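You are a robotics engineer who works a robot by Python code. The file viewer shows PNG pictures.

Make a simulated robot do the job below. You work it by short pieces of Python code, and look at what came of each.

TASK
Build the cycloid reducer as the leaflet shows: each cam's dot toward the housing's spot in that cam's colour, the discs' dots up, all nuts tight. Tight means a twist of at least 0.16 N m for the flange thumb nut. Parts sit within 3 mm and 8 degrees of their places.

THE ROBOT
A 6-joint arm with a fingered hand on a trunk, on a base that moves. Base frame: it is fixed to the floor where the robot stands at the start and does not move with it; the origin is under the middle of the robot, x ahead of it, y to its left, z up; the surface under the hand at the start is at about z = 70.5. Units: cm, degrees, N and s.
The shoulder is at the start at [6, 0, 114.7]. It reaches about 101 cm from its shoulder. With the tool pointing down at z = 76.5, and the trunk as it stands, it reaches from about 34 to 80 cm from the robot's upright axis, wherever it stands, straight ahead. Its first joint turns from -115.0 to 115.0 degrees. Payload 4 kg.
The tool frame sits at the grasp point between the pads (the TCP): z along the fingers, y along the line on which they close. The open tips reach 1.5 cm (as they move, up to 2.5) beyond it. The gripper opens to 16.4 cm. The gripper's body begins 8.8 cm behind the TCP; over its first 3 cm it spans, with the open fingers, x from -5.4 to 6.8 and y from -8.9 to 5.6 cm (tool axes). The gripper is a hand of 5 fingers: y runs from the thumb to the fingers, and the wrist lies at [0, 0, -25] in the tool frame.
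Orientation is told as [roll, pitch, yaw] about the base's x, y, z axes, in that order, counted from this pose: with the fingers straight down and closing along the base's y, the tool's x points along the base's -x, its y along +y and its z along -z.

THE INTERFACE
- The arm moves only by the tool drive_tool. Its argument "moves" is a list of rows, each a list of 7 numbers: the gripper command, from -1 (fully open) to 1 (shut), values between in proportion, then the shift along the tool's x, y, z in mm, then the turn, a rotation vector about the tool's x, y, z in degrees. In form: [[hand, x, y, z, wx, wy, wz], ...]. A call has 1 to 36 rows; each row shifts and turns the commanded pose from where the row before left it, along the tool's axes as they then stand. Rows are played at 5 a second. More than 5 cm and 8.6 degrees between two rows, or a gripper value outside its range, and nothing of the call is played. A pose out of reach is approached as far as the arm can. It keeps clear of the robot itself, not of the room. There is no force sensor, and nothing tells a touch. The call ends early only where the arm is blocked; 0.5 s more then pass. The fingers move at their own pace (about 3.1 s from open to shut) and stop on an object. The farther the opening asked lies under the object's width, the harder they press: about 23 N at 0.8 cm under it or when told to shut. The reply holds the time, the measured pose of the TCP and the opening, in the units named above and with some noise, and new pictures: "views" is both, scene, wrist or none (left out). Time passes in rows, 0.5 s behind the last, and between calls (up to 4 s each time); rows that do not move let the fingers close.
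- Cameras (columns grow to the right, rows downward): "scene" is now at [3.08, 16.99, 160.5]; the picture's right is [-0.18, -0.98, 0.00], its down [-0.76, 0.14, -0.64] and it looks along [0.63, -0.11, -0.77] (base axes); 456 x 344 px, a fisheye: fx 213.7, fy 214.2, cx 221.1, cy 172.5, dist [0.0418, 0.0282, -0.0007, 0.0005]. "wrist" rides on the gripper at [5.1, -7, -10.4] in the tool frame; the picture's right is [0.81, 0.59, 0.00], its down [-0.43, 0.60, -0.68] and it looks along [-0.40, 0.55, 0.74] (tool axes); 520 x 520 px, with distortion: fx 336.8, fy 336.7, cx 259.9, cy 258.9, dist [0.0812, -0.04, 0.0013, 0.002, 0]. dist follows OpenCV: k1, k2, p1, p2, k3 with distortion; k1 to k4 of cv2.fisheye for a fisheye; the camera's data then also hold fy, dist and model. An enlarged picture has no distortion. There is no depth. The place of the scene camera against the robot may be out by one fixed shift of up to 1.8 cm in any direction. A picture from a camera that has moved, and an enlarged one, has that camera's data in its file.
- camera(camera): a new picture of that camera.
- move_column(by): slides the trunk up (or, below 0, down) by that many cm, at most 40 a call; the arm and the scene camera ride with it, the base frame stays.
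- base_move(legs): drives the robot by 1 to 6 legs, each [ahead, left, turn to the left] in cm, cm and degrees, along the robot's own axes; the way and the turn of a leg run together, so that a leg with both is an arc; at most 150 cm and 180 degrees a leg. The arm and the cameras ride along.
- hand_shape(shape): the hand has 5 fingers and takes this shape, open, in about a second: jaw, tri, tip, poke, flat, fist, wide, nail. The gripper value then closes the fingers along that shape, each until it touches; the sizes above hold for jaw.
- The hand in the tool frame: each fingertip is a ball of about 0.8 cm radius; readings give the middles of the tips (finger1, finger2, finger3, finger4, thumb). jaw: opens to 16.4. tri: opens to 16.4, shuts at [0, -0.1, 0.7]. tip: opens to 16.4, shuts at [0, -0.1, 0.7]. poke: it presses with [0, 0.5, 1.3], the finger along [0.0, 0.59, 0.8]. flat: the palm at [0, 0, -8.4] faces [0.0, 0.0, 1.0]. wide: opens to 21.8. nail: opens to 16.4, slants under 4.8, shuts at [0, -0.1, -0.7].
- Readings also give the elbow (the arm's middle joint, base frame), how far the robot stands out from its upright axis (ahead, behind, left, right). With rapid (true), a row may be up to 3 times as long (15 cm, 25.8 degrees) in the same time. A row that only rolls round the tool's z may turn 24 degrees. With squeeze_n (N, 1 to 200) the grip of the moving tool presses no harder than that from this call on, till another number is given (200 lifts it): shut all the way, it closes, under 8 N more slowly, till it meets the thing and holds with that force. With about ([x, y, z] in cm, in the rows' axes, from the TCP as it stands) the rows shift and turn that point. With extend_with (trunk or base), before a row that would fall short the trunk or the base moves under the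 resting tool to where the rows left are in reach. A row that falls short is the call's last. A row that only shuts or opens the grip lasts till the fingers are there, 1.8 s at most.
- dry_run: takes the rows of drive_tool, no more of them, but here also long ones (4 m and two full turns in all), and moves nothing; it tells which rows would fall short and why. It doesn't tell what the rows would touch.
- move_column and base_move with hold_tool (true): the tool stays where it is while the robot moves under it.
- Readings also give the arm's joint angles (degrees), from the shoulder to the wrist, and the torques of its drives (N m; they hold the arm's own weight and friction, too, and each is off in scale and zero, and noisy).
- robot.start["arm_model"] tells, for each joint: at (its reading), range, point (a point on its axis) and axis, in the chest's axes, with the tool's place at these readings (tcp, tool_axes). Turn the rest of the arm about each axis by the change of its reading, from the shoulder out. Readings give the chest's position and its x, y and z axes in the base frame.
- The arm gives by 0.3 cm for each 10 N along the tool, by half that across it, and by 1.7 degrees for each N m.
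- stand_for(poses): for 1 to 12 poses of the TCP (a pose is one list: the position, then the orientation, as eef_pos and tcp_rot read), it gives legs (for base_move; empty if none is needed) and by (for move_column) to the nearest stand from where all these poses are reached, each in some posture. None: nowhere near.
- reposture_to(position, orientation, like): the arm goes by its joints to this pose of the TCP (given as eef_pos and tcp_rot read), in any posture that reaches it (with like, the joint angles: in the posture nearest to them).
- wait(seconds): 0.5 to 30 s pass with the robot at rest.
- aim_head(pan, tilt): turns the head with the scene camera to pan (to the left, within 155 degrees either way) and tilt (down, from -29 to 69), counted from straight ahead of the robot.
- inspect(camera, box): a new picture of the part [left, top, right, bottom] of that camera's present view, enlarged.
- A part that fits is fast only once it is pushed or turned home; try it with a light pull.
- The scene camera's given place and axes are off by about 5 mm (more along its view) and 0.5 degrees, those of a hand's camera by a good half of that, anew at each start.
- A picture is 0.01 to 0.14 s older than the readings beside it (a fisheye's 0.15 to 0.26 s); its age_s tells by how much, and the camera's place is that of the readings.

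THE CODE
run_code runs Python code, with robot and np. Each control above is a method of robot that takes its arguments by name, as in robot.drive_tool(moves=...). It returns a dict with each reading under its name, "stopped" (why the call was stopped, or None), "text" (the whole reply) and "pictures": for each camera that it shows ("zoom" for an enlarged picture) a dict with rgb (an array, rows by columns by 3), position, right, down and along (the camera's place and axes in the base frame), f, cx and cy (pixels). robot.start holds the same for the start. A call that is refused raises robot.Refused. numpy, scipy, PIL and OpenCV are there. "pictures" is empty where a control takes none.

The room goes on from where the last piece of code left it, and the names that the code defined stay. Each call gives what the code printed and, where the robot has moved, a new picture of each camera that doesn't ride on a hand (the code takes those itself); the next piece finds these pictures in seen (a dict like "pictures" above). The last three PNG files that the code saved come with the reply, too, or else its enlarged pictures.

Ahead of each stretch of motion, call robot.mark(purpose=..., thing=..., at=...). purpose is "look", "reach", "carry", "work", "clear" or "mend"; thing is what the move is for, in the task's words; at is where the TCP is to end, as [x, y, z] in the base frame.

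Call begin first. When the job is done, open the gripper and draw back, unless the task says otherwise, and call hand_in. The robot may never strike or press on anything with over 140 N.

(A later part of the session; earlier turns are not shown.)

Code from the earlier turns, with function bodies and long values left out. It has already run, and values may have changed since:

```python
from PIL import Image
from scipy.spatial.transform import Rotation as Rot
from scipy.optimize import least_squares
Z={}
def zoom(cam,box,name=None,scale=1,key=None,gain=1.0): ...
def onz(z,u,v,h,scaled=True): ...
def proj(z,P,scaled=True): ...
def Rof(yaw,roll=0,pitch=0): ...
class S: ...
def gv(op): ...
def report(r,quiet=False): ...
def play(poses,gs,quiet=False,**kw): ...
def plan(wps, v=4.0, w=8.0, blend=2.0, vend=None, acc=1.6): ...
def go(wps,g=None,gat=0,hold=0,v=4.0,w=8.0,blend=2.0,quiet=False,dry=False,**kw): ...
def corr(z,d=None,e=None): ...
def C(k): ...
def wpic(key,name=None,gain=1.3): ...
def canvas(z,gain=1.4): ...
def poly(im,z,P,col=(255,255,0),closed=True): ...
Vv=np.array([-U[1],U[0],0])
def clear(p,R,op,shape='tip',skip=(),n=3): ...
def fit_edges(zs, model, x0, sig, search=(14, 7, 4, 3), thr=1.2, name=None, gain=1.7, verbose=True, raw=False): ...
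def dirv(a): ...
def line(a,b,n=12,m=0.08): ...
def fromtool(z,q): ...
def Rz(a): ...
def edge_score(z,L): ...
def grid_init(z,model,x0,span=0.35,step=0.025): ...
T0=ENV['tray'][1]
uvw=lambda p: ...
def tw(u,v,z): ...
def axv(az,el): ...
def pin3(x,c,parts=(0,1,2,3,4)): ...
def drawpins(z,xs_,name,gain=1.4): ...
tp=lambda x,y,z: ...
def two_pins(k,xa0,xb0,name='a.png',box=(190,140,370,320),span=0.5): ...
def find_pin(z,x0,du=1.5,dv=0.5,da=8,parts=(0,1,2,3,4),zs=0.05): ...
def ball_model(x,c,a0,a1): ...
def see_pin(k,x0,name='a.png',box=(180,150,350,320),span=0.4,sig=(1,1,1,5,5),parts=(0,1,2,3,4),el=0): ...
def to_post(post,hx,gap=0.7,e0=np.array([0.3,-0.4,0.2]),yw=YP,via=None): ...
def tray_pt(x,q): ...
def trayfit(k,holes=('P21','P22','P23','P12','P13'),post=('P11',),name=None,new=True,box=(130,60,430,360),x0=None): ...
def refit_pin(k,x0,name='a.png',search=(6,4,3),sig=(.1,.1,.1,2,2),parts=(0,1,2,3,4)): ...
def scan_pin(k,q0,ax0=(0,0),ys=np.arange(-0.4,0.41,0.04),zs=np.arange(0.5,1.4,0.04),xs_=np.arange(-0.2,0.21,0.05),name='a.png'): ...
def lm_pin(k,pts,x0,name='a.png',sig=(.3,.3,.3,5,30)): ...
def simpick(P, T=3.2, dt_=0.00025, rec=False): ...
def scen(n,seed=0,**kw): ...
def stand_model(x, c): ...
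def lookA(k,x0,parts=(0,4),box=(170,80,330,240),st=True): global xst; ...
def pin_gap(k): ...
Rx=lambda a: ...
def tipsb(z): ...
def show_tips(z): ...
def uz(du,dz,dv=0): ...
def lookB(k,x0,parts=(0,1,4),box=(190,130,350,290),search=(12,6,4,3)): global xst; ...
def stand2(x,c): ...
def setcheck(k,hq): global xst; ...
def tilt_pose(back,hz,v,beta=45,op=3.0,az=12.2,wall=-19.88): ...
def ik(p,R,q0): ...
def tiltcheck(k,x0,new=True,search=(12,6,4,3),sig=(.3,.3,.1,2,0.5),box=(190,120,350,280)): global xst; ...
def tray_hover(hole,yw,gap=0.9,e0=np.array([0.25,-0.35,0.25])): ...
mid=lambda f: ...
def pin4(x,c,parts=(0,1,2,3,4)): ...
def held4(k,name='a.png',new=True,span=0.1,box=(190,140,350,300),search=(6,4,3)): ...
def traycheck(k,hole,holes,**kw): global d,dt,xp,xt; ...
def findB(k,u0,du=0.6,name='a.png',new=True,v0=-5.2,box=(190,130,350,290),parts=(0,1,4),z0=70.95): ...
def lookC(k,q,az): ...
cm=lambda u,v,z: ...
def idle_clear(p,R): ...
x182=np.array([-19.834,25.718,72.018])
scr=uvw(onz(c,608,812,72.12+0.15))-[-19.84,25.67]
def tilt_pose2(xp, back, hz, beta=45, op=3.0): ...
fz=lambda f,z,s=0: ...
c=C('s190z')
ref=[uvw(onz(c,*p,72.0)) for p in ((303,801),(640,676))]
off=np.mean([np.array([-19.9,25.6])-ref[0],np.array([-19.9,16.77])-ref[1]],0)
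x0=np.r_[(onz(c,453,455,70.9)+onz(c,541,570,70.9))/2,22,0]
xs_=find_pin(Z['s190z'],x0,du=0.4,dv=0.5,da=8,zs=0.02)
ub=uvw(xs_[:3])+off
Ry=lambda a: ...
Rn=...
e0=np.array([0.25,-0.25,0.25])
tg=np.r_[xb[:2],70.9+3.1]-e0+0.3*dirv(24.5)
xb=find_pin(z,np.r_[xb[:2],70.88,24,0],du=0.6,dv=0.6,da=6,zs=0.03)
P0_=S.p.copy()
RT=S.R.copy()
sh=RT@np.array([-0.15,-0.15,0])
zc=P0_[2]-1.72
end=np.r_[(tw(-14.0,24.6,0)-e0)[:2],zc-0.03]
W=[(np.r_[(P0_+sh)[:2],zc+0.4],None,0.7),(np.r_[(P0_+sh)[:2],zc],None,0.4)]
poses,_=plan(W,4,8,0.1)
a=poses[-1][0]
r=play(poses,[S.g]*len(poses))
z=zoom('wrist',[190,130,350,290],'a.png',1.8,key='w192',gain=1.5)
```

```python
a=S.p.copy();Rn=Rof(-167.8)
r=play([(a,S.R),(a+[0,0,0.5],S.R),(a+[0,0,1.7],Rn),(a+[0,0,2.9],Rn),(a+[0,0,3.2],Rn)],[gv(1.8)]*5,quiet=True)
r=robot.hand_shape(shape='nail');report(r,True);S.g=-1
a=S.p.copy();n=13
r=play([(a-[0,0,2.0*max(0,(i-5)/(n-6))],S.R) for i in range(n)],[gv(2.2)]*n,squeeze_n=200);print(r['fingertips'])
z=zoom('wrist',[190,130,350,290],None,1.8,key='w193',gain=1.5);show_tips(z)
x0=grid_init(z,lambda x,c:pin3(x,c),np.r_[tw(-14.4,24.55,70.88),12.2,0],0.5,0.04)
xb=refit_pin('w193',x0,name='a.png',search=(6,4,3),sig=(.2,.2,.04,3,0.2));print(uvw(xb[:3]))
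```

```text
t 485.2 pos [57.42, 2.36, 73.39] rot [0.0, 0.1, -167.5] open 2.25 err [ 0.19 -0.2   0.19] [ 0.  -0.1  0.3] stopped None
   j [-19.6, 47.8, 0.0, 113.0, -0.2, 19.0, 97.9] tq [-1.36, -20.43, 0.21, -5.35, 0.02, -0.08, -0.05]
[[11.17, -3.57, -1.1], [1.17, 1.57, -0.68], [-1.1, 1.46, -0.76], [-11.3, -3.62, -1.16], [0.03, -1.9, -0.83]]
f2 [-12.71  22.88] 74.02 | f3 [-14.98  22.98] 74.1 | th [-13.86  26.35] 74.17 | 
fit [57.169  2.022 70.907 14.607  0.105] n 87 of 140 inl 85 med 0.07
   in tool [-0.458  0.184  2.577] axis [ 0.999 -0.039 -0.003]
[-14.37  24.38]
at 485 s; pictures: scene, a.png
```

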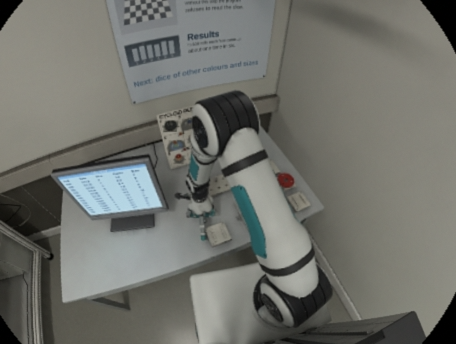

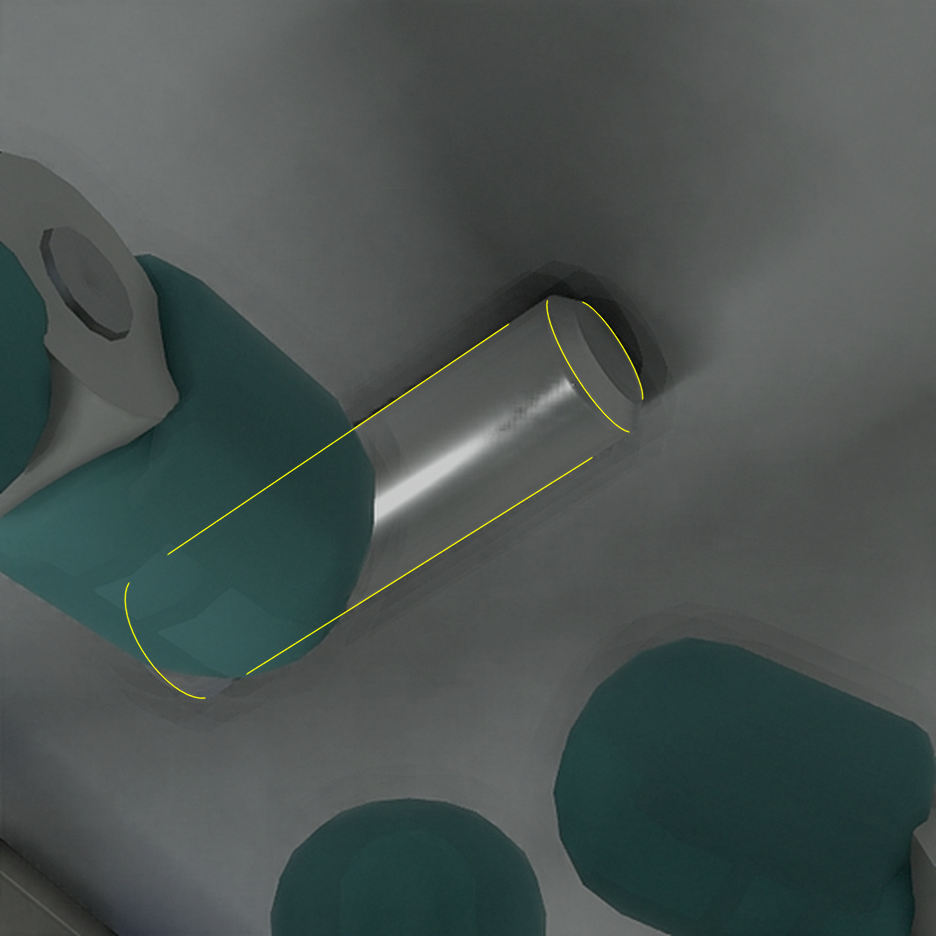

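```python
PT0,RT=S.p.copy(),S.R.copy()
pts=[(-0.05,0.15,0.5),(-0.1,0.22,1.3),(-0.1,0.22,2.1),(-0.1,0.22,2.7),(-0.1,0.22,3.05),(-0.1,0.22,3.25)]
r=play([(tp(*q),RT) for q in pts]+[(tp(*pts[-1]),RT)]*4,[S.g]*6+[1.0]*4,squeeze_n=5);print(r['fingertips'])
z=zoom('wrist',[190,150,350,310],None,1.8,key='w194',gain=1.5)
x0=grid_init(z,lambda x,c:pin3(x,c),np.r_[fromtool(z,[-0.4,-0.06,-0.42]),12.5,0],0.25,0.03)
xb=refit_pin('w194',x0,name='a.png',search=(6,4,3),sig=(.1,.1,.1,2,0.5))
```

```text
t 487.7 pos [57.2, 2.07, 70.37] rot [-0.1, 0.2, -167.5] open 1.47 err [ 0.02 -0.26  0.42] [ 0.1 -0.2  0.3] stopped None
   j [-19.4, 52.3, 0.0, 111.1, 0.1, 16.4, 97.2] tq [-0.56, -17.07, 0.21, -3.5, -0.03, 0.09, -0.07]
[[10.91, -3.51, -0.71], [0.72, 1.1, -0.85], [-0.81, 1.13, -0.9], [-10.93, -3.59, -0.71], [0.02, -1.3, -0.83]]
fit [57.165  1.968 70.862 14.172  0.055] n 86 of 140 inl 79 med 0.1
   in tool [-0.328 -0.023 -0.469] axis [ 0.999 -0.031 -0.001]
at 488 s; pictures: scene, a.png
```

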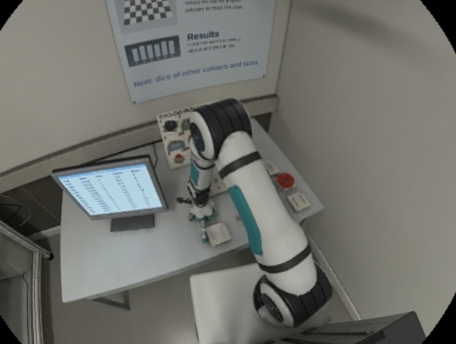

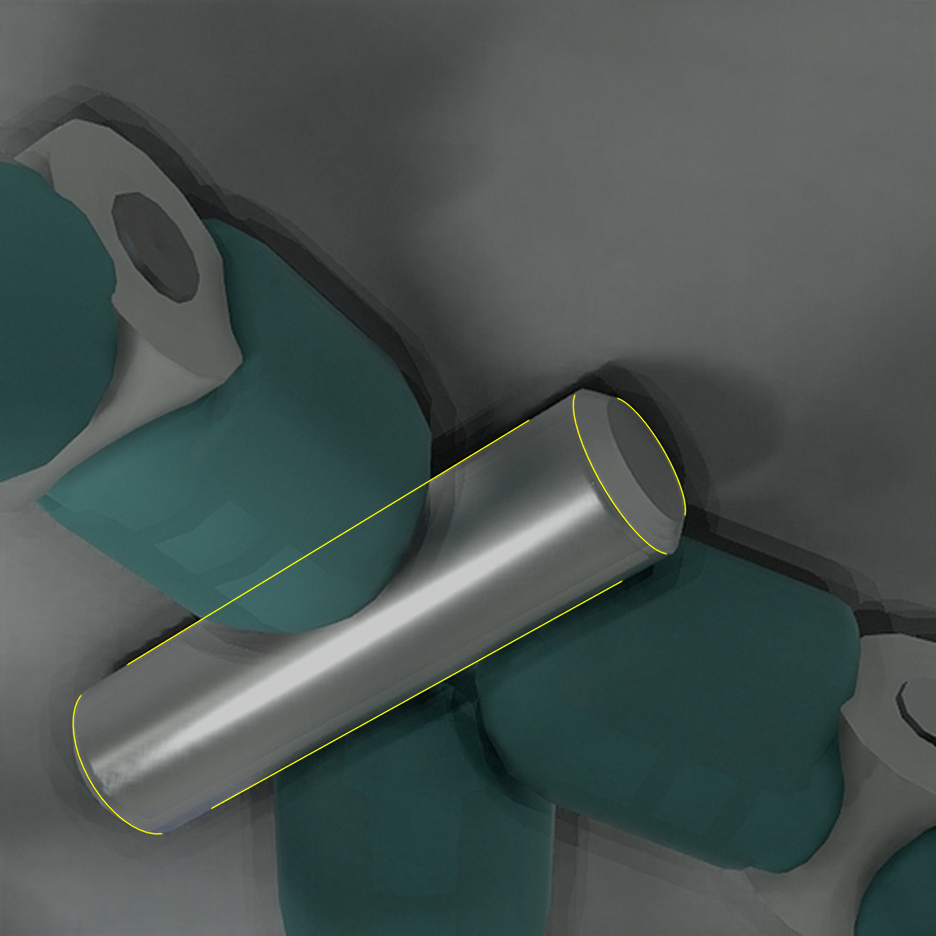

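```python
Rn=Rof(-169);hq=np.array([-0.33,-0.03,-0.39]);e0=np.array([0.18,-0.25,0.32])
tg=tw(-20.25,22.05,72.6+1.2)-Rn@hq-e0
robot.mark(purpose='mend',thing='ring pin',at=list(tg+e0-[0,0,1.2]))
a=S.p.copy();zt=74.1-0.25
W=[(a+[0,0,1.0],None,0.55),(np.r_[a[:2],zt-0.5],None,0.8),(np.r_[(a+(tg-a)*0.25)[:2],zt],Rn,0.9),(np.r_[tg[:2],zt],Rn,0.9),(tg,None,0.4)]
poses,ss=plan(W,4,8,0.4);print(len(poses),[(round(c[0],1),c[1]) for c in (idle_clear(p+e0,R) for p,R in poses)])
r=go(W,blend=0.4,w=8);print(r['fingertips'])
xst=np.array([-19.85,25.65,72.03,12.2]);xb=setcheck('w195',hq)
```

```text
14 [(np.float64(0.7), 'bstand'), (np.float64(0.7), 'bstand'), (np.float64(0.7), 'bstand'), (np.float64(0.7), 'bstand'), (np.float64(0.9), 'bstand'), (np.float64(1.0), 'bstand'), (np.float64(1.0), 'bstand'), (np.float64(0.8), 'bstand'), (np.float64(0.6), 'bstand'), (np.float64(0.6), 'bstand'), (np.float64(0.6), 'bstand'), (np.float64(0.5), 'bstand'), (np.float64(0.2), 'bstand'), (np.float64(-0.2), 'bstand')]
t 491.0 pos [52.46, -1.58, 73.2] rot [0.2, 0.2, -168.7] open 1.33 err [ 0.4  -0.36  0.11] [-0.2 -0.2  0.3] stopped None
   j [-17.1, 44.4, 0.0, 123.3, -0.7, 12.1, 97.0] tq [-1.12, -18.82, 0.31, -4.22, 0.01, 0.02, -0.1]
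[[9.28, -2.99, 0.36], [0.74, 1.12, -0.86], [-0.84, 1.07, -0.81], [-10.08, -3.33, -0.18], [-0.01, -1.29, -0.77]]
fit [-20.023  25.445  71.784  15.91 ] n 41 of 96 inl 34 med 0.5
fit [52.179 -1.687 73.809 12.624 -0.458] n 78 of 140 inl 73 med 0.12
   in tool [-0.34  -0.04  -0.382] axis [ 1.    -0.025  0.005]
pin [-20.03  21.81] 73.81 overhang 2.29 v from corner -3.64 gap 1.43
at 491 s; pictures: scene, b.png, a.png
```

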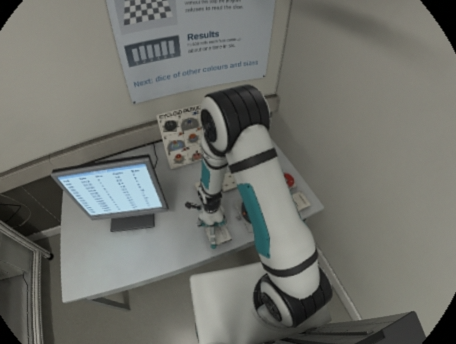

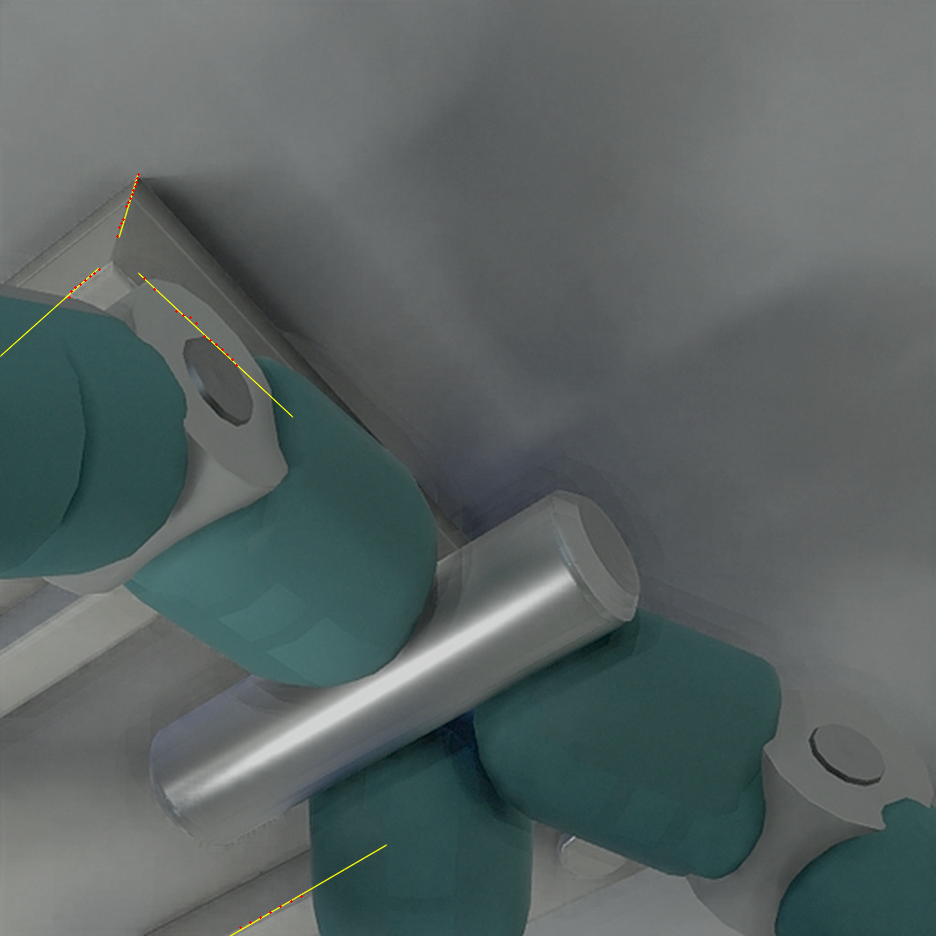

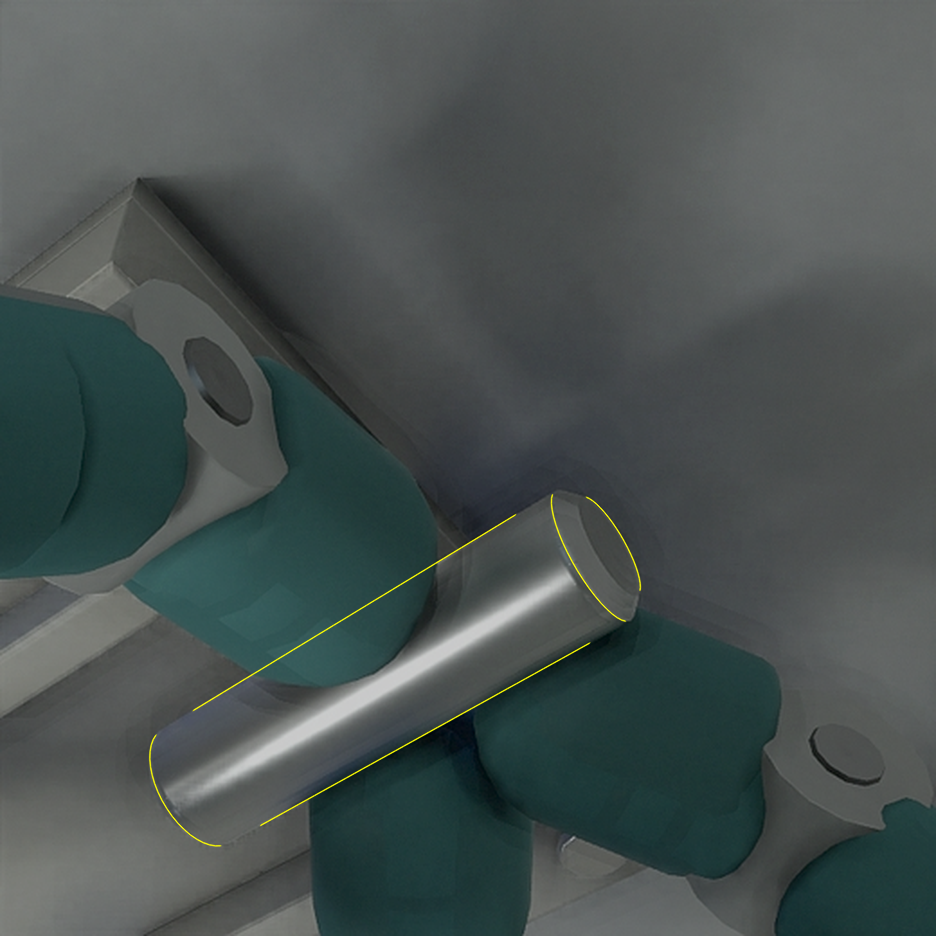

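```python
c=C('w182');rv=np.mean([uvw(onz(c,*p,x182[2]+0.5))[1] for p in((0,700),(165,603))])-x182[1];tc=uvw(onz(c,161,219,x182[2]-0.03))-x182[:2];print(rv,tc)
def stand_lm(k,foot,top=None,rail=(),screw=None,xp=None):
    c=C(k)
    def f(x):
        r=[proj(c,tw(x[0]-0.026,x[1]-0.048,x[2]-1.52))[0]-foot]
        if top is not None:r.append(proj(c,tw(x[0]+tc[0],x[1]+tc[1],x[2]-0.03))[0]-top)
        if screw is not None:r.append(proj(c,tw(x[0]+scr[0],x[1]+scr[1],x[2]+0.15))[0]-screw)
        for p in rail:r.append([(((onz(c,*p,x[2]+0.5)-T0)@Vv)-x[1]-rv)*100])
        return np.concatenate(r)
    so=least_squares(f,[-19.85,25.65,72.1],diff_step=1e-4);u=uvw(xp[:3])
    print(so.x.round(2),so.fun.round(1),'overhang',(u[0]+2.3-so.x[0]).round(2),'v',(u[1]-so.x[1]).round(2),'gap',(xp[2]-0.597-so.x[2]).round(2));return so.x
stand_lm('w195',[138,178],[112,262],[(0,717),(155,617)],xp=xb)
```

```text
-2.7330000000000005 [-0.046 -0.058]
[-19.97  25.5   72.03] [-0.4  0.3  0.3 -0.3 -0.9  1. ] overhang 2.24 v -3.69 gap 1.18
at 491 s; pictures: none, as the robot has not moved
```

```python
P0_=S.p.copy();RT=S.R.copy()
r=play([(uz(-0.25,-0.2,0.05),RT),(uz(-0.42,-0.6,0.1),RT),(uz(-0.45,-1.0,0.1),RT),(uz(-0.45,-1.3,0.1),RT)],[S.g]*4);print(r['fingertips'])
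z=zoom('wrist',[170,110,370,310],None,1.8,key='w196',gain=1.5)
xb=refit_pin('w196',np.r_[fromtool(z,[-0.34,-0.04,-0.38]),12.6,0],name='a.png',search=(4,3),sig=(.05,.05,.03,1,1))
```

```text
t 492.0 pos [51.9, -1.49, 72.27] rot [0.4, 0.0, -168.7] open 1.35 err [ 0.3  -0.28  0.48] [-0.4 -0.1  0.3] stopped None
   j [-17.5, 45.9, 0.0, 123.3, -1.9, 10.8, 98.5] tq [-2.05, -14.61, 0.35, -3.94, 0.27, -0.61, -0.14]
[[9.28, -2.99, 0.36], [0.76, 1.04, -0.9], [-0.76, 1.12, -0.97], [-9.81, -3.24, 0.07], [-0.07, -1.34, -0.82]]
fit [51.663 -1.544 72.683 13.053 -0.601] n 82 of 140 inl 71 med 0.13
   in tool [-0.33  -0.074 -0.374] axis [ 0.999 -0.032  0.006]
at 492 s; pictures: scene, a.png
```

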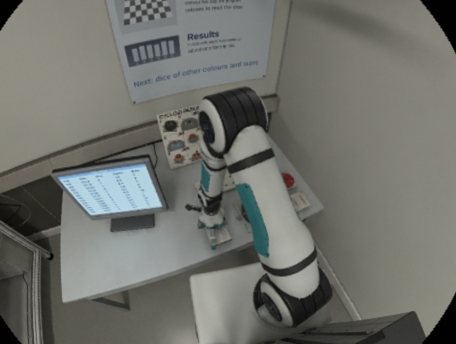

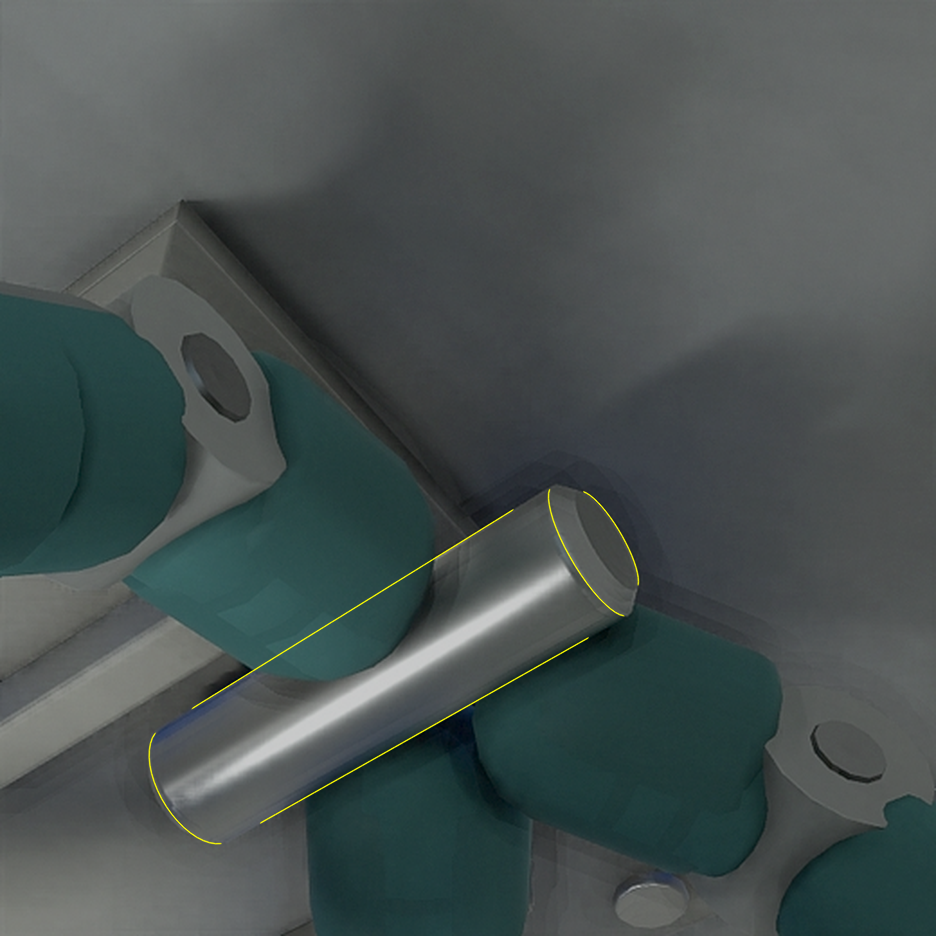

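```python
stand_lm('w196',[183,200],None,[(0,787),(220,650)],[651,903],xp=xb)
```

```text
[-19.84  25.65  71.98] [-2.7 -1.2  0.2 -3.8  0.7  4.5] overhang 1.64 v -3.59 gap 0.1
at 492 s; pictures: none, as the robot has not moved
```

```python
P0_=S.p.copy();RT=S.R.copy()
r=play([(uz(0.15,0.2),RT),(uz(0.33,0.15),RT),(uz(0.33,0.02),RT)],[S.g]*3);print(r['fingertips'])
z=zoom('wrist',[170,110,370,310],None,1.8,key='w197',gain=1.5)
xb=refit_pin('w197',np.r_[fromtool(z,[-0.33,-0.07,-0.38]),12.8,0],name='a.png',search=(4,3),sig=(.05,.05,.03,1,1));print(uvw(xb[:3]))
```

```text
t 493.0 pos [52.13, -1.51, 72.46] rot [0.6, -0.3, -168.7] open 1.34 err [ 0.21 -0.37  0.65] [-0.6  0.2  0.3] stopped None
   j [-17.4, 46.0, 0.0, 122.7, -2.5, 11.5, 99.2] tq [-0.29, -16.9, 0.23, -4.66, -0.14, -0.93, -0.13]
[[9.28, -2.99, 0.36], [0.76, 1.04, -0.9], [-0.9, 0.98, -0.9], [-9.9, -3.17, 0.12], [-0.07, -1.34, -0.82]]
fit [51.86  -1.519 72.751 11.366  1.453] n 61 of 140 inl 50 med 0.22
   in tool [-0.339 -0.121 -0.379] axis [ 0.999 -0.006 -0.033]
[-20.31  22.04]
at 493 s; pictures: scene, a.png
```

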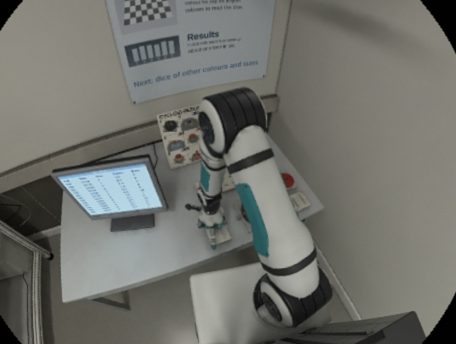

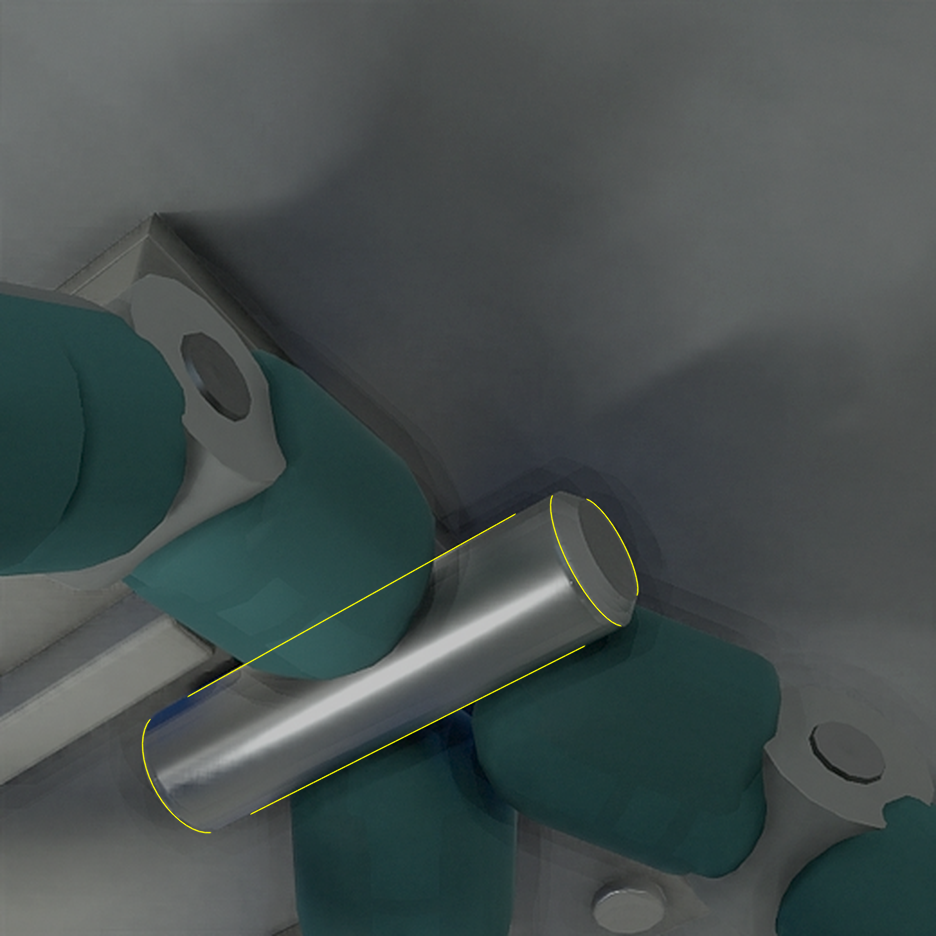

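```python
stand_lm('w197',[155,213],None,[(0,783),(213,650)],[629,908],xp=xb)
P0_=S.p.copy();RT=S.R.copy()
r=play([(uz(0,-0.08),RT),(uz(0,-0.08),RT)],[1.0,gv(2.0)]);print(r['fingertips'])
z=zoom('wrist',[170,110,370,310],None,1.8,key='w198',gain=1.5);best=(-1,None)
for az in range(0,22,2):
    x=grid_init(z,lambda x,c:pin3(x,c),np.r_[xb[:2],72.55,az,0],0.35,0.05);s=edge_score(z,pin3(x,corr(z)))
    if s>best[0]:best=(s,x)
xb=refit_pin('w198',best[1],name='a.png',search=(6,4,3),sig=(.2,.2,.1,3,0.02));print(uvw(xb[:3]))
```

```text
[-19.88  25.63  72.05] [-2.8 -0.8  0.7 -3.7  0.7  3.8] overhang 1.87 v -3.59 gap 0.1
t 494.4 pos [52.24, -1.44, 72.14] rot [0.6, -0.2, -168.7] open 2.06 err [ 0.32 -0.3   0.41] [-0.6  0.1  0.3] stopped None
   j [-17.4, 46.2, 0.0, 122.5, -2.4, 11.5, 99.0] tq [-0.69, -15.0, 0.17, -3.38, -0.21, -0.28, -0.12]
[[9.28, -2.99, 0.36], [1.07, 1.31, -0.86], [-1.07, 1.04, -1.09], [-10.14, -3.2, -0.15], [0.01, -1.78, -0.82]]
fit [51.881 -1.364 72.595  9.602 -0.001] n 95 of 140 inl 59 med 0.68
   in tool [-0.489 -0.237 -0.366] axis [ 1.     0.025 -0.007]
[-20.25  22.19]
at 495 s; pictures: scene, a.png
```

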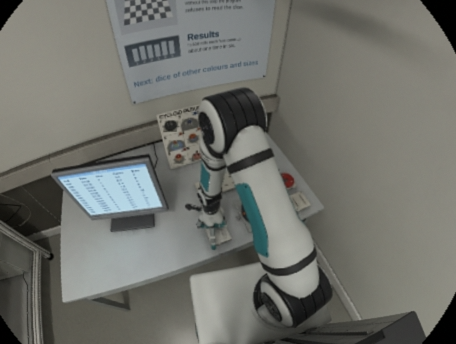

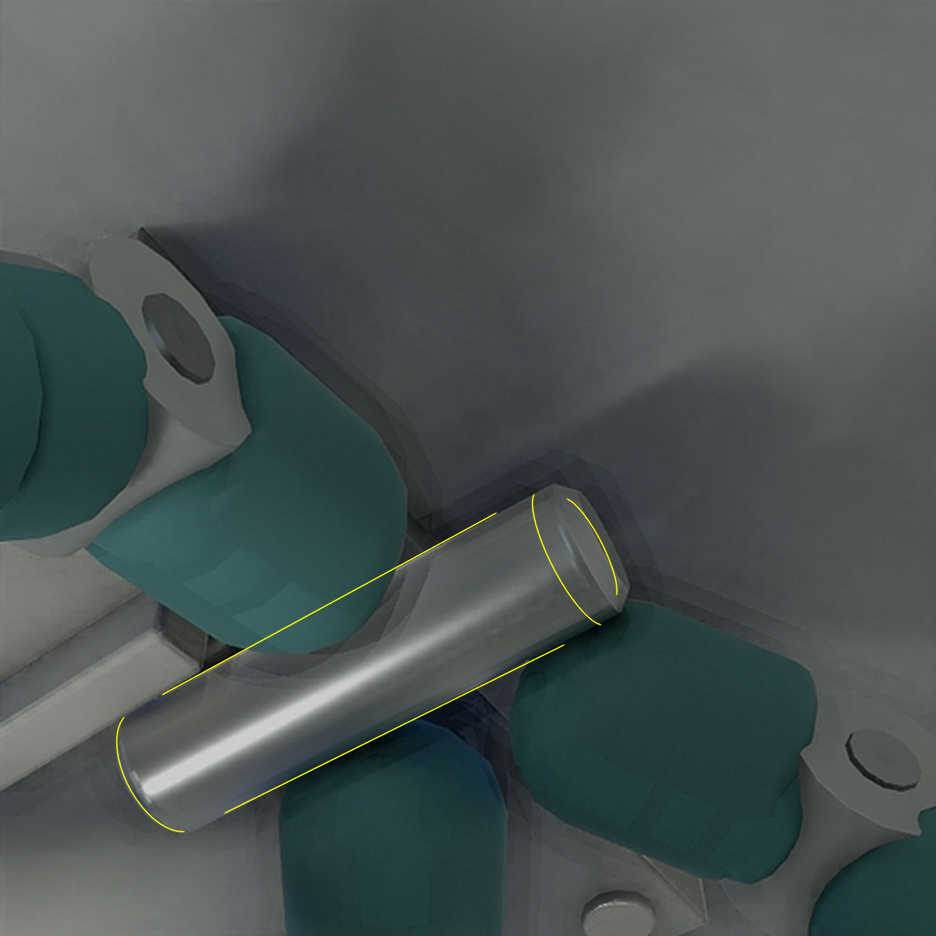

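```python
import inspect as _i
print(xb, xst)
z=zoom('wrist',[170,110,370,310],'c.png',1.8,key='w199',gain=1.5)
show_tips(z)
x=refit_pin('w199',xb,name='a.png',search=(8,5,4,3),sig=(.2,.2,.05,3,3))
print(uvw(x[:3]),x)
print(S.last['fingertips'])
```

```text
[51.881 -1.364 72.595  9.602 -0.001] [-20.023  25.445  71.784  15.91 ]
f2 [-18.73  20.49] 72.96 | f3 [-20.86  20.81] 73.2 | th [-19.73  23.61] 72.9 | 
fit [51.896 -1.47  72.474  5.126 -5.73 ] n 110 of 140 inl 98 med 0.12
   in tool [-0.467 -0.13  -0.239] axis [0.991 0.101 0.093]
[-20.26  22.08] [51.896 -1.47  72.474  5.126 -5.73 ]
[[9.28, -2.99, 0.36], [1.07, 1.31, -0.86], [-1.07, 1.04, -1.09], [-10.14, -3.2, -0.15], [0.01, -1.78, -0.82]]
at 495 s; pictures: c.png, a.png
```

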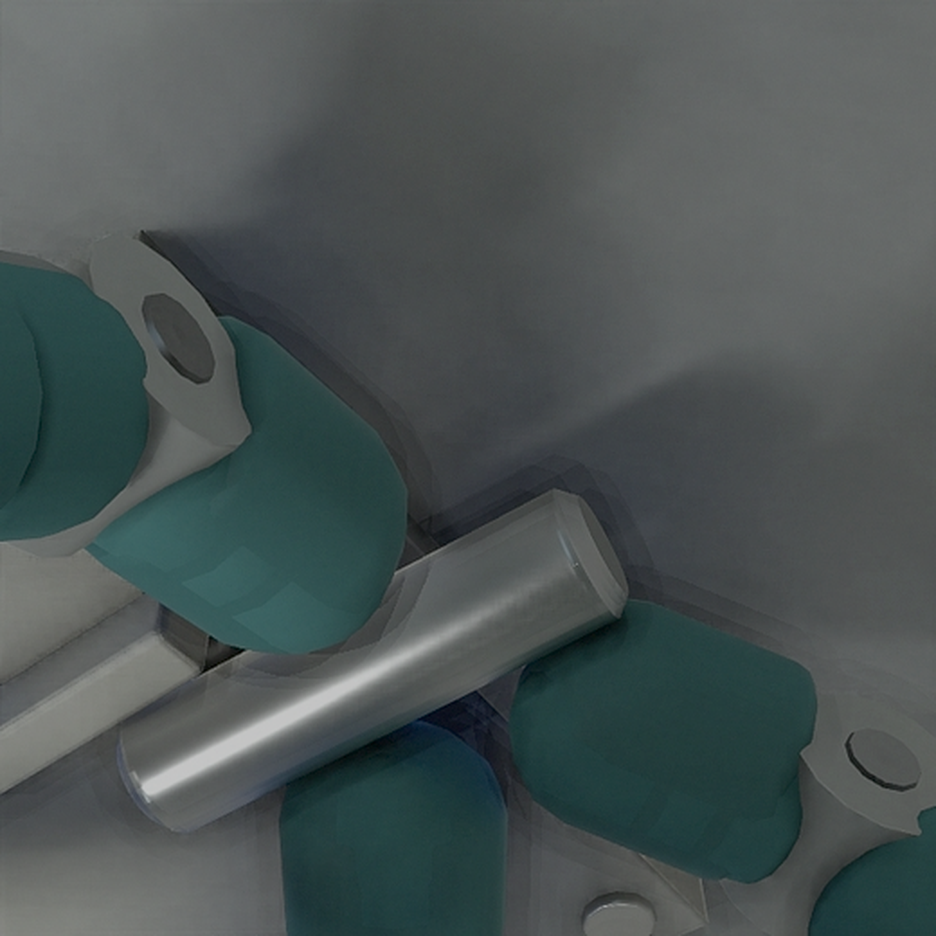

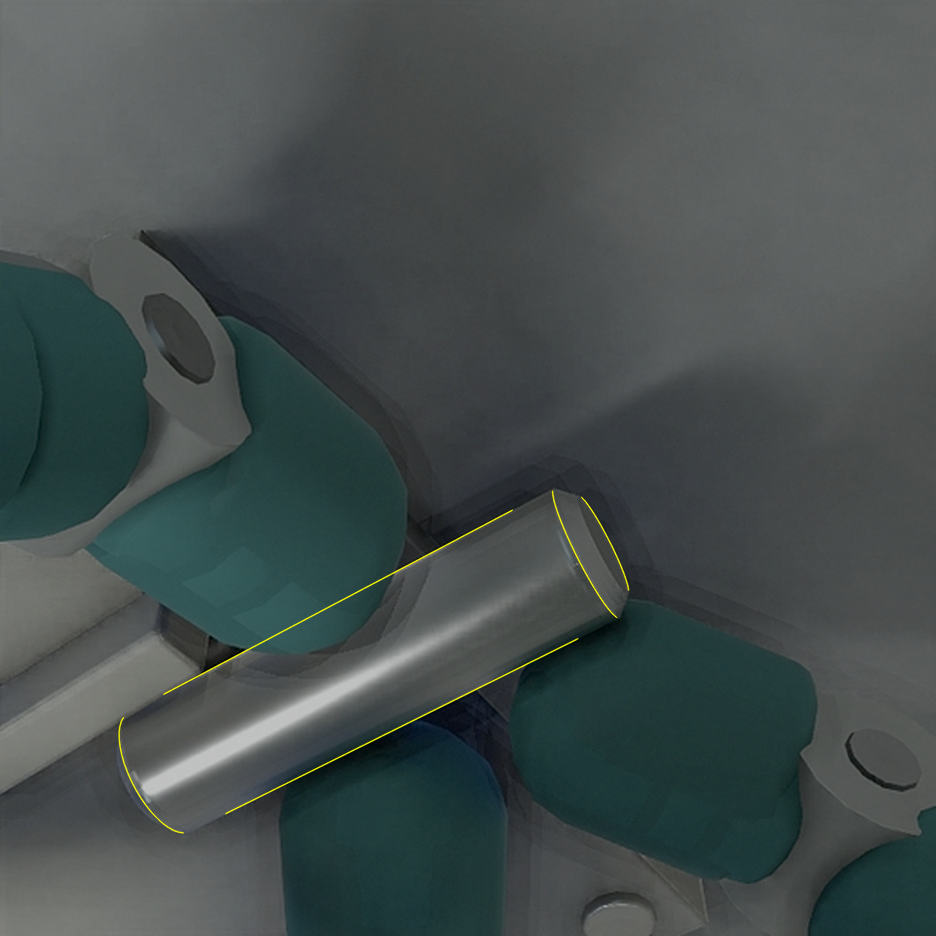

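```python
z=Z['w199'];c=corr(z);im=canvas(c,2.0)
xs0=np.array([-19.9,25.63,72.0,12.2])
def standall(x):
    o=tw(x[0],x[1],x[2]);a=dirv(x[3]);b=dirv(x[3]+90);P=lambda u,v,h:o+u*a+v*b+[0,0,h]
    L=[line(P(0,0,0),P(0,-8.8,0),30),line(P(0,0,0),P(-8.8,0,0),30),line(P(0,0,-1.6),P(0,-8.8,-1.6),30),line(P(0,0,0),P(0,0,-1.6),10)]
    for v0,v1 in((23.03-25.63,23.55-25.63),(18.65-25.63,19.13-25.63)):
        for v in (v0,v1):
            L.append(line(P(-1.37,v,0.5),P(-6,v,0.5),20));L.append(line(P(-1.37,v,0.5),P(-1.37,v,0),5))
        L.append(line(P(-1.37,v0,0.5),P(-1.37,v1,0.5),5));L.append(line(P(-1.37,v0,0.),P(-1.37,v1,0.),5))
    return L
for P in standall(xs0):poly(im,c,P,(0,255,0),False)
a=axv(x[3],x[4])
poly(im,c,line(x[:3]-a*2.3-[0,0,.597],x[:3]+a*2.3-[0,0,.597],10),(255,0,0),False)
poly(im,c,line(x[:3]-[0,0,.597],x[:3]+[0,0,.597],10),(255,0,0),False)
Image.fromarray(im).save('a.png')
wpic('w199f','b.png',1.8)
for el in (0,-2,-4,-6,-8):
    x0=x.copy();x0[4]=el
    y=fit_edges(z,lambda x,c:pin3(x,c),x0,[1,1,1,10,0.001],search=(6,4,3),thr=0.5);print(el,uvw(y[:3]),y.round(2))
```

```text
fit [51.941 -1.323 72.653  9.375 -0.   ] n 94 of 140 inl 68 med 0.53
0 [-20.19  22.22] [51.94 -1.32 72.65  9.38 -0.  ]
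fit [51.921 -1.389 72.578  7.544 -2.   ] n 100 of 140 inl 82 med 0.39
-2 [-20.22  22.16] [51.92 -1.39 72.58  7.54 -2.  ]
fit [51.905 -1.438 72.516  6.287 -4.   ] n 102 of 140 inl 89 med 0.17
-4 [-20.25  22.11] [51.9  -1.44 72.52  6.29 -4.  ]
fit [51.893 -1.479 72.463  4.958 -6.   ] n 107 of 140 inl 100 med 0.14
-6 [-20.27  22.07] [51.89 -1.48 72.46  4.96 -6.  ]
fit [51.89  -1.508 72.424  3.515 -8.   ] n 103 of 140 inl 85 med 0.39
-8 [-20.28  22.05] [51.89 -1.51 72.42  3.52 -8.  ]
at 495 s; pictures: a.png, b.png
```

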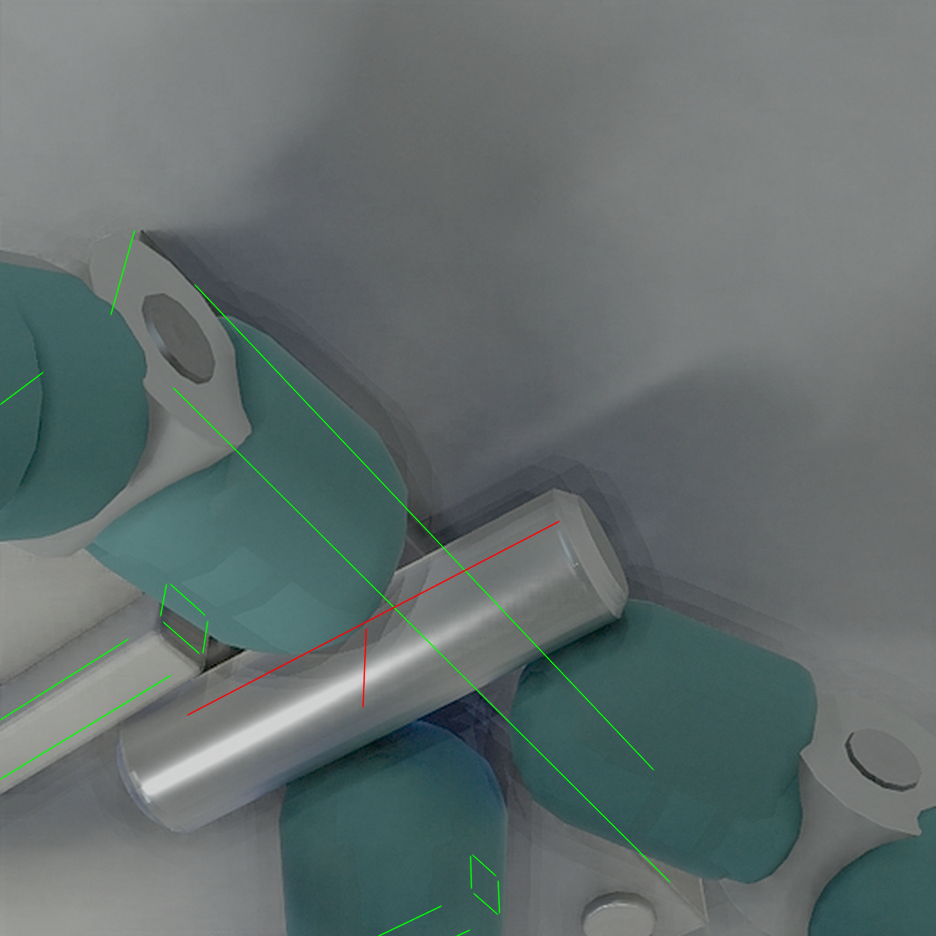

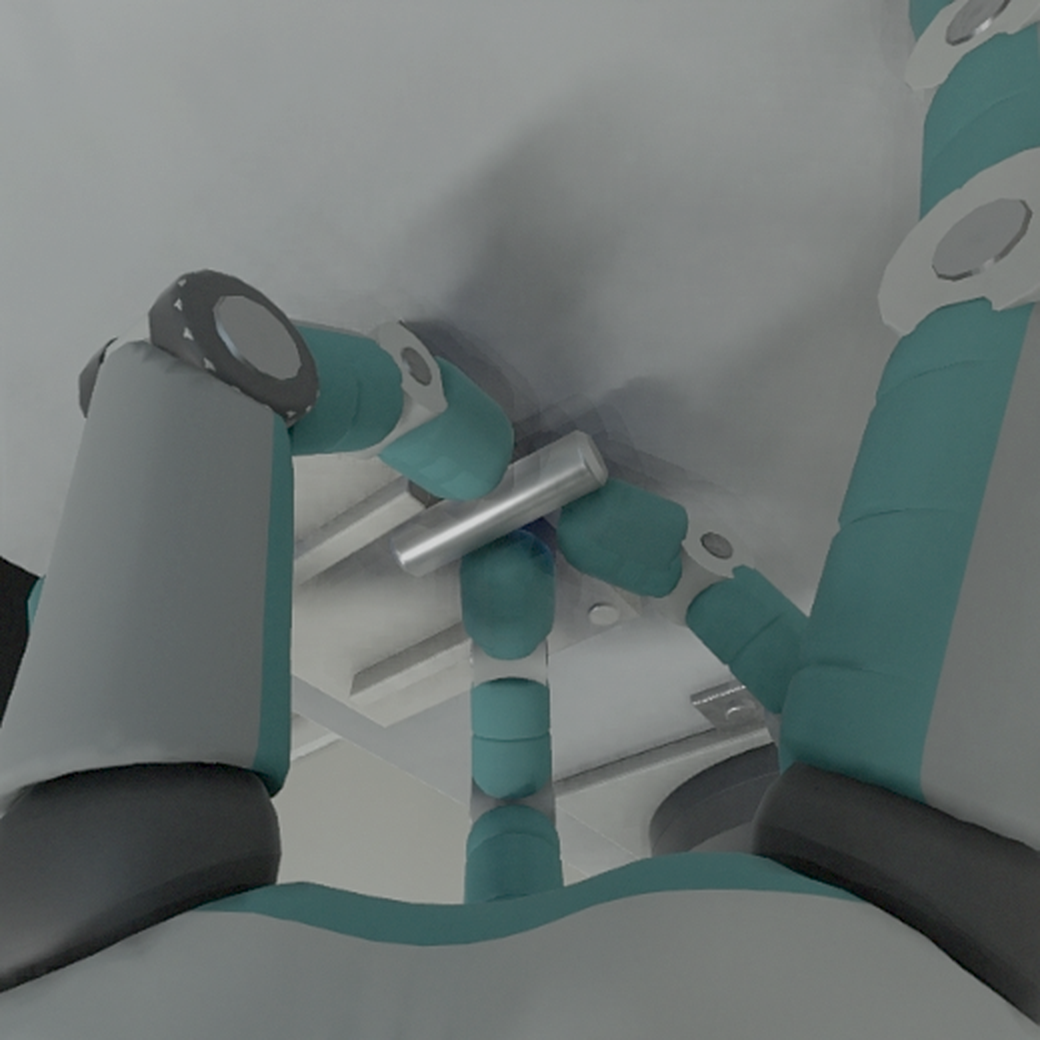

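```python
robot.mark(purpose='mend',thing='dropped ring pin',at=[52.2,-1.4,72.8])
P0_=S.p.copy()
ps=[(P0_+[0,0,dz],S.R.copy()) for dz in (0.05,0.12,0.2,0.3,0.45,0.6)]
r=play(ps,[gv(2.5),gv(3.0),gv(3.2),gv(3.2),gv(3.2),gv(3.2)],squeeze_n=200)
z=zoom('wrist',[170,110,370,310],None,1.8,key='w200',gain=1.5);show_tips(z)
x0=np.r_[x[:2],72.6,9,0]
xb=see_pin('w200',x0,box=(170,110,370,310),span=0.4,sig=(1,1,1,5,5))
```

```text
t 496.7 pos [52.42, -1.36, 72.85] rot [0.5, 0.1, -169.0] open 3.34 err [ 0.5  -0.22  0.52] [-0.5 -0.2 -0. ] stopped None
   j [-17.4, 45.3, 0.0, 123.0, -2.1, 11.7, 98.9] tq [1.14, -15.3, 0.24, -1.96, -0.28, 0.35, -0.14]
f2 [-18.31  19.9 ] 73.46 | f3 [-21.24  19.61] 73.42 | th [-19.69  24.23] 73.33 | 
fit [51.846 -1.568 72.464  5.554  0.43 ] n 129 of 140 inl 116 med 0.17
   uv [-20.33  22.  ] in tool [-0.598  0.016  0.341] axis [ 0.996  0.093 -0.01 ]
at 497 s; pictures: scene, a.png
```

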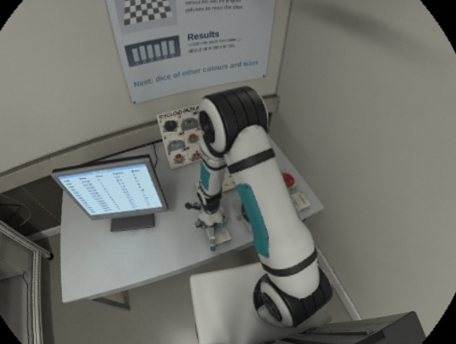

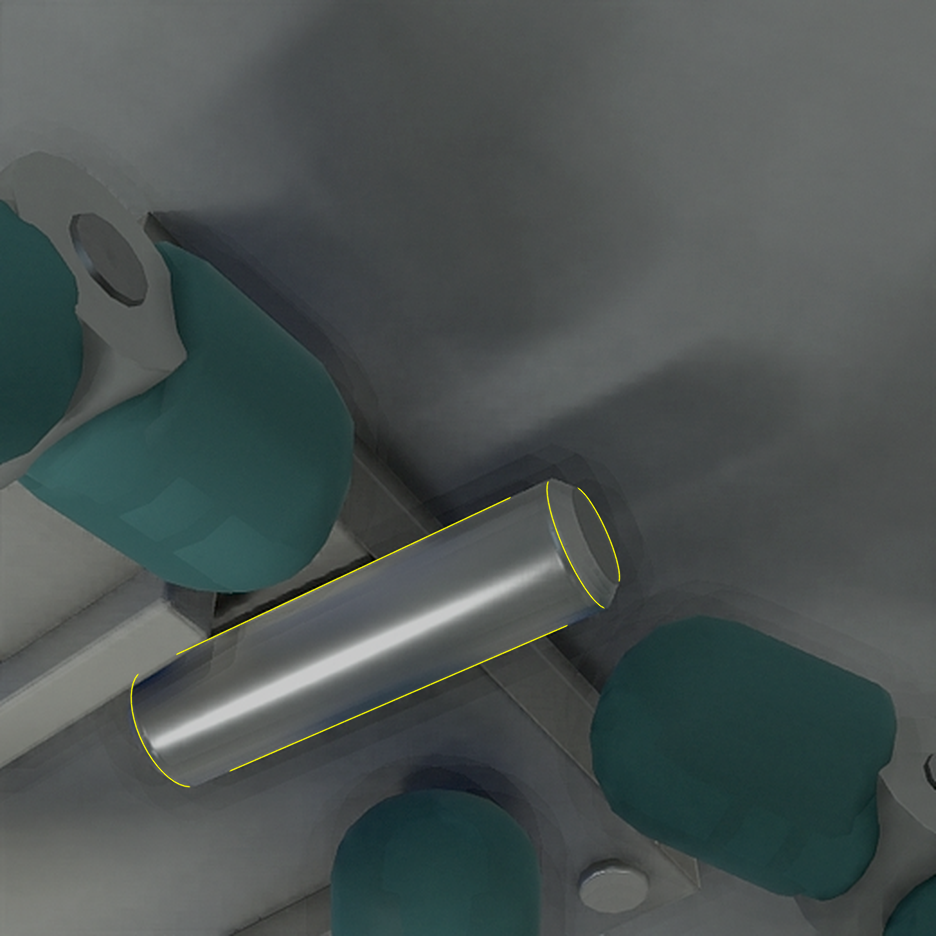

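```python
xq=np.r_[xb[:2]+[0.05,0.1],72.6,xb[3]+1,0]
e0=np.array([0.2,-0.3,0.3])
pT,RT=tilt_pose2(xq,3.7,0.7);pT=pT-e0
print(pT,uvw(pT))
robot.mark(purpose='mend',thing='dropped ring pin',at=[round(float(v),1) for v in pT])
pH=np.r_[pT[:2],78.6]
wps=[(S.p+[0,0,2.5],None,1.2),(pH,RT,2.5)]
go(wps,dry=True,blend=1.0)
```

```text
[54.605 -0.834 73.431] [-17.48  22.13]
every row is in reach
fingertips at the last pose, as now bent (base frame): [[51.8, 9.9, 82.1], [56.6, 0.5, 78.0], [57.2, -2.4, 77.6], [54.3, -12.6, 82.2], [53.7, -1.3, 80.9]]
at 497 s; pictures: scene
```

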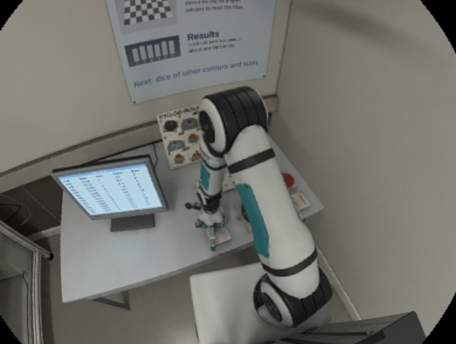

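```python
go(wps,blend=1.0)
r=robot.hand_shape(shape='jaw');S.g=-1;report(r)
n=14
zs=78.6+(pT[2]-78.6)*np.array([0,0,0.01,0.04,0.1,0.18,0.28,0.4,0.53,0.66,0.79,0.9,0.97,1.0])
r=play([(np.r_[pT[:2],zz],RT) for zz in zs]+[(pT,RT)],[gv(3.0)]*(n+1),squeeze_n=200)
print(r['fingertips'])
xst=np.array([-19.9,25.63,72.0,12.2])
xb=tiltcheck('w201',xq)
```

```text
t 500.1 pos [54.74, -1.14, 78.79] rot [-44.6, 0.1, -83.4] open 3.27 err [ 0.13 -0.31  0.19] [ 0.1 -0.4  0. ] stopped None
   j [-13.5, 62.4, 0.0, 82.4, 5.3, 79.5, 4.2] tq [-1.15, -23.9, 0.17, -6.83, 0.08, 1.08, -0.05]
t 501.0 pos [54.76, -1.09, 78.81] rot [-44.7, 0.1, -83.4] open 15.9 err [ 0.15 -0.26  0.21] [ 0.1 -0.3  0. ] stopped None
   j [-13.5, 62.5, 0.0, 82.3, 5.3, 79.7, 4.3] tq [-1.2, -24.04, 0.35, -6.76, 0.12, 1.01, -0.09]
t 506.6 pos [55.02, -1.23, 73.58] rot [-44.7, 0.1, -83.4] open 2.93 err [ 0.41 -0.4   0.15] [ 0.1 -0.3  0. ] stopped None
   j [-13.3, 69.7, 0.0, 77.3, 5.2, 77.5, 4.0] tq [-1.29, -25.06, 0.27, -5.99, 0.11, 0.99, -0.1]
[[2.27, -0.69, 0.76], [1.33, 1.93, 0.72], [-1.27, 1.92, 0.66], [-2.15, -0.68, 0.72], [0.0, -2.17, 0.57]]
f2 [-16.19  22.83] 71.54 | f3 [-16.41  20.24] 71.6 | th [-19.1   21.79] 74.55 | 
fit [-20.015  25.636  72.     11.648] n 51 of 76 inl 44 med 0.17
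fit [51.673 -1.594 72.228  1.943 -9.666] n 89 of 140 inl 72 med 0.22
   in tool [ 0.116 -1.416  3.351] axis [-0.08   0.814 -0.575]
pin [-20.51  22.01] 72.23 overhang 1.8 | low pair: from wall 3.71 side -0.48 below axis 0.66
at 507 s; pictures: scene, b.png, a.png
```

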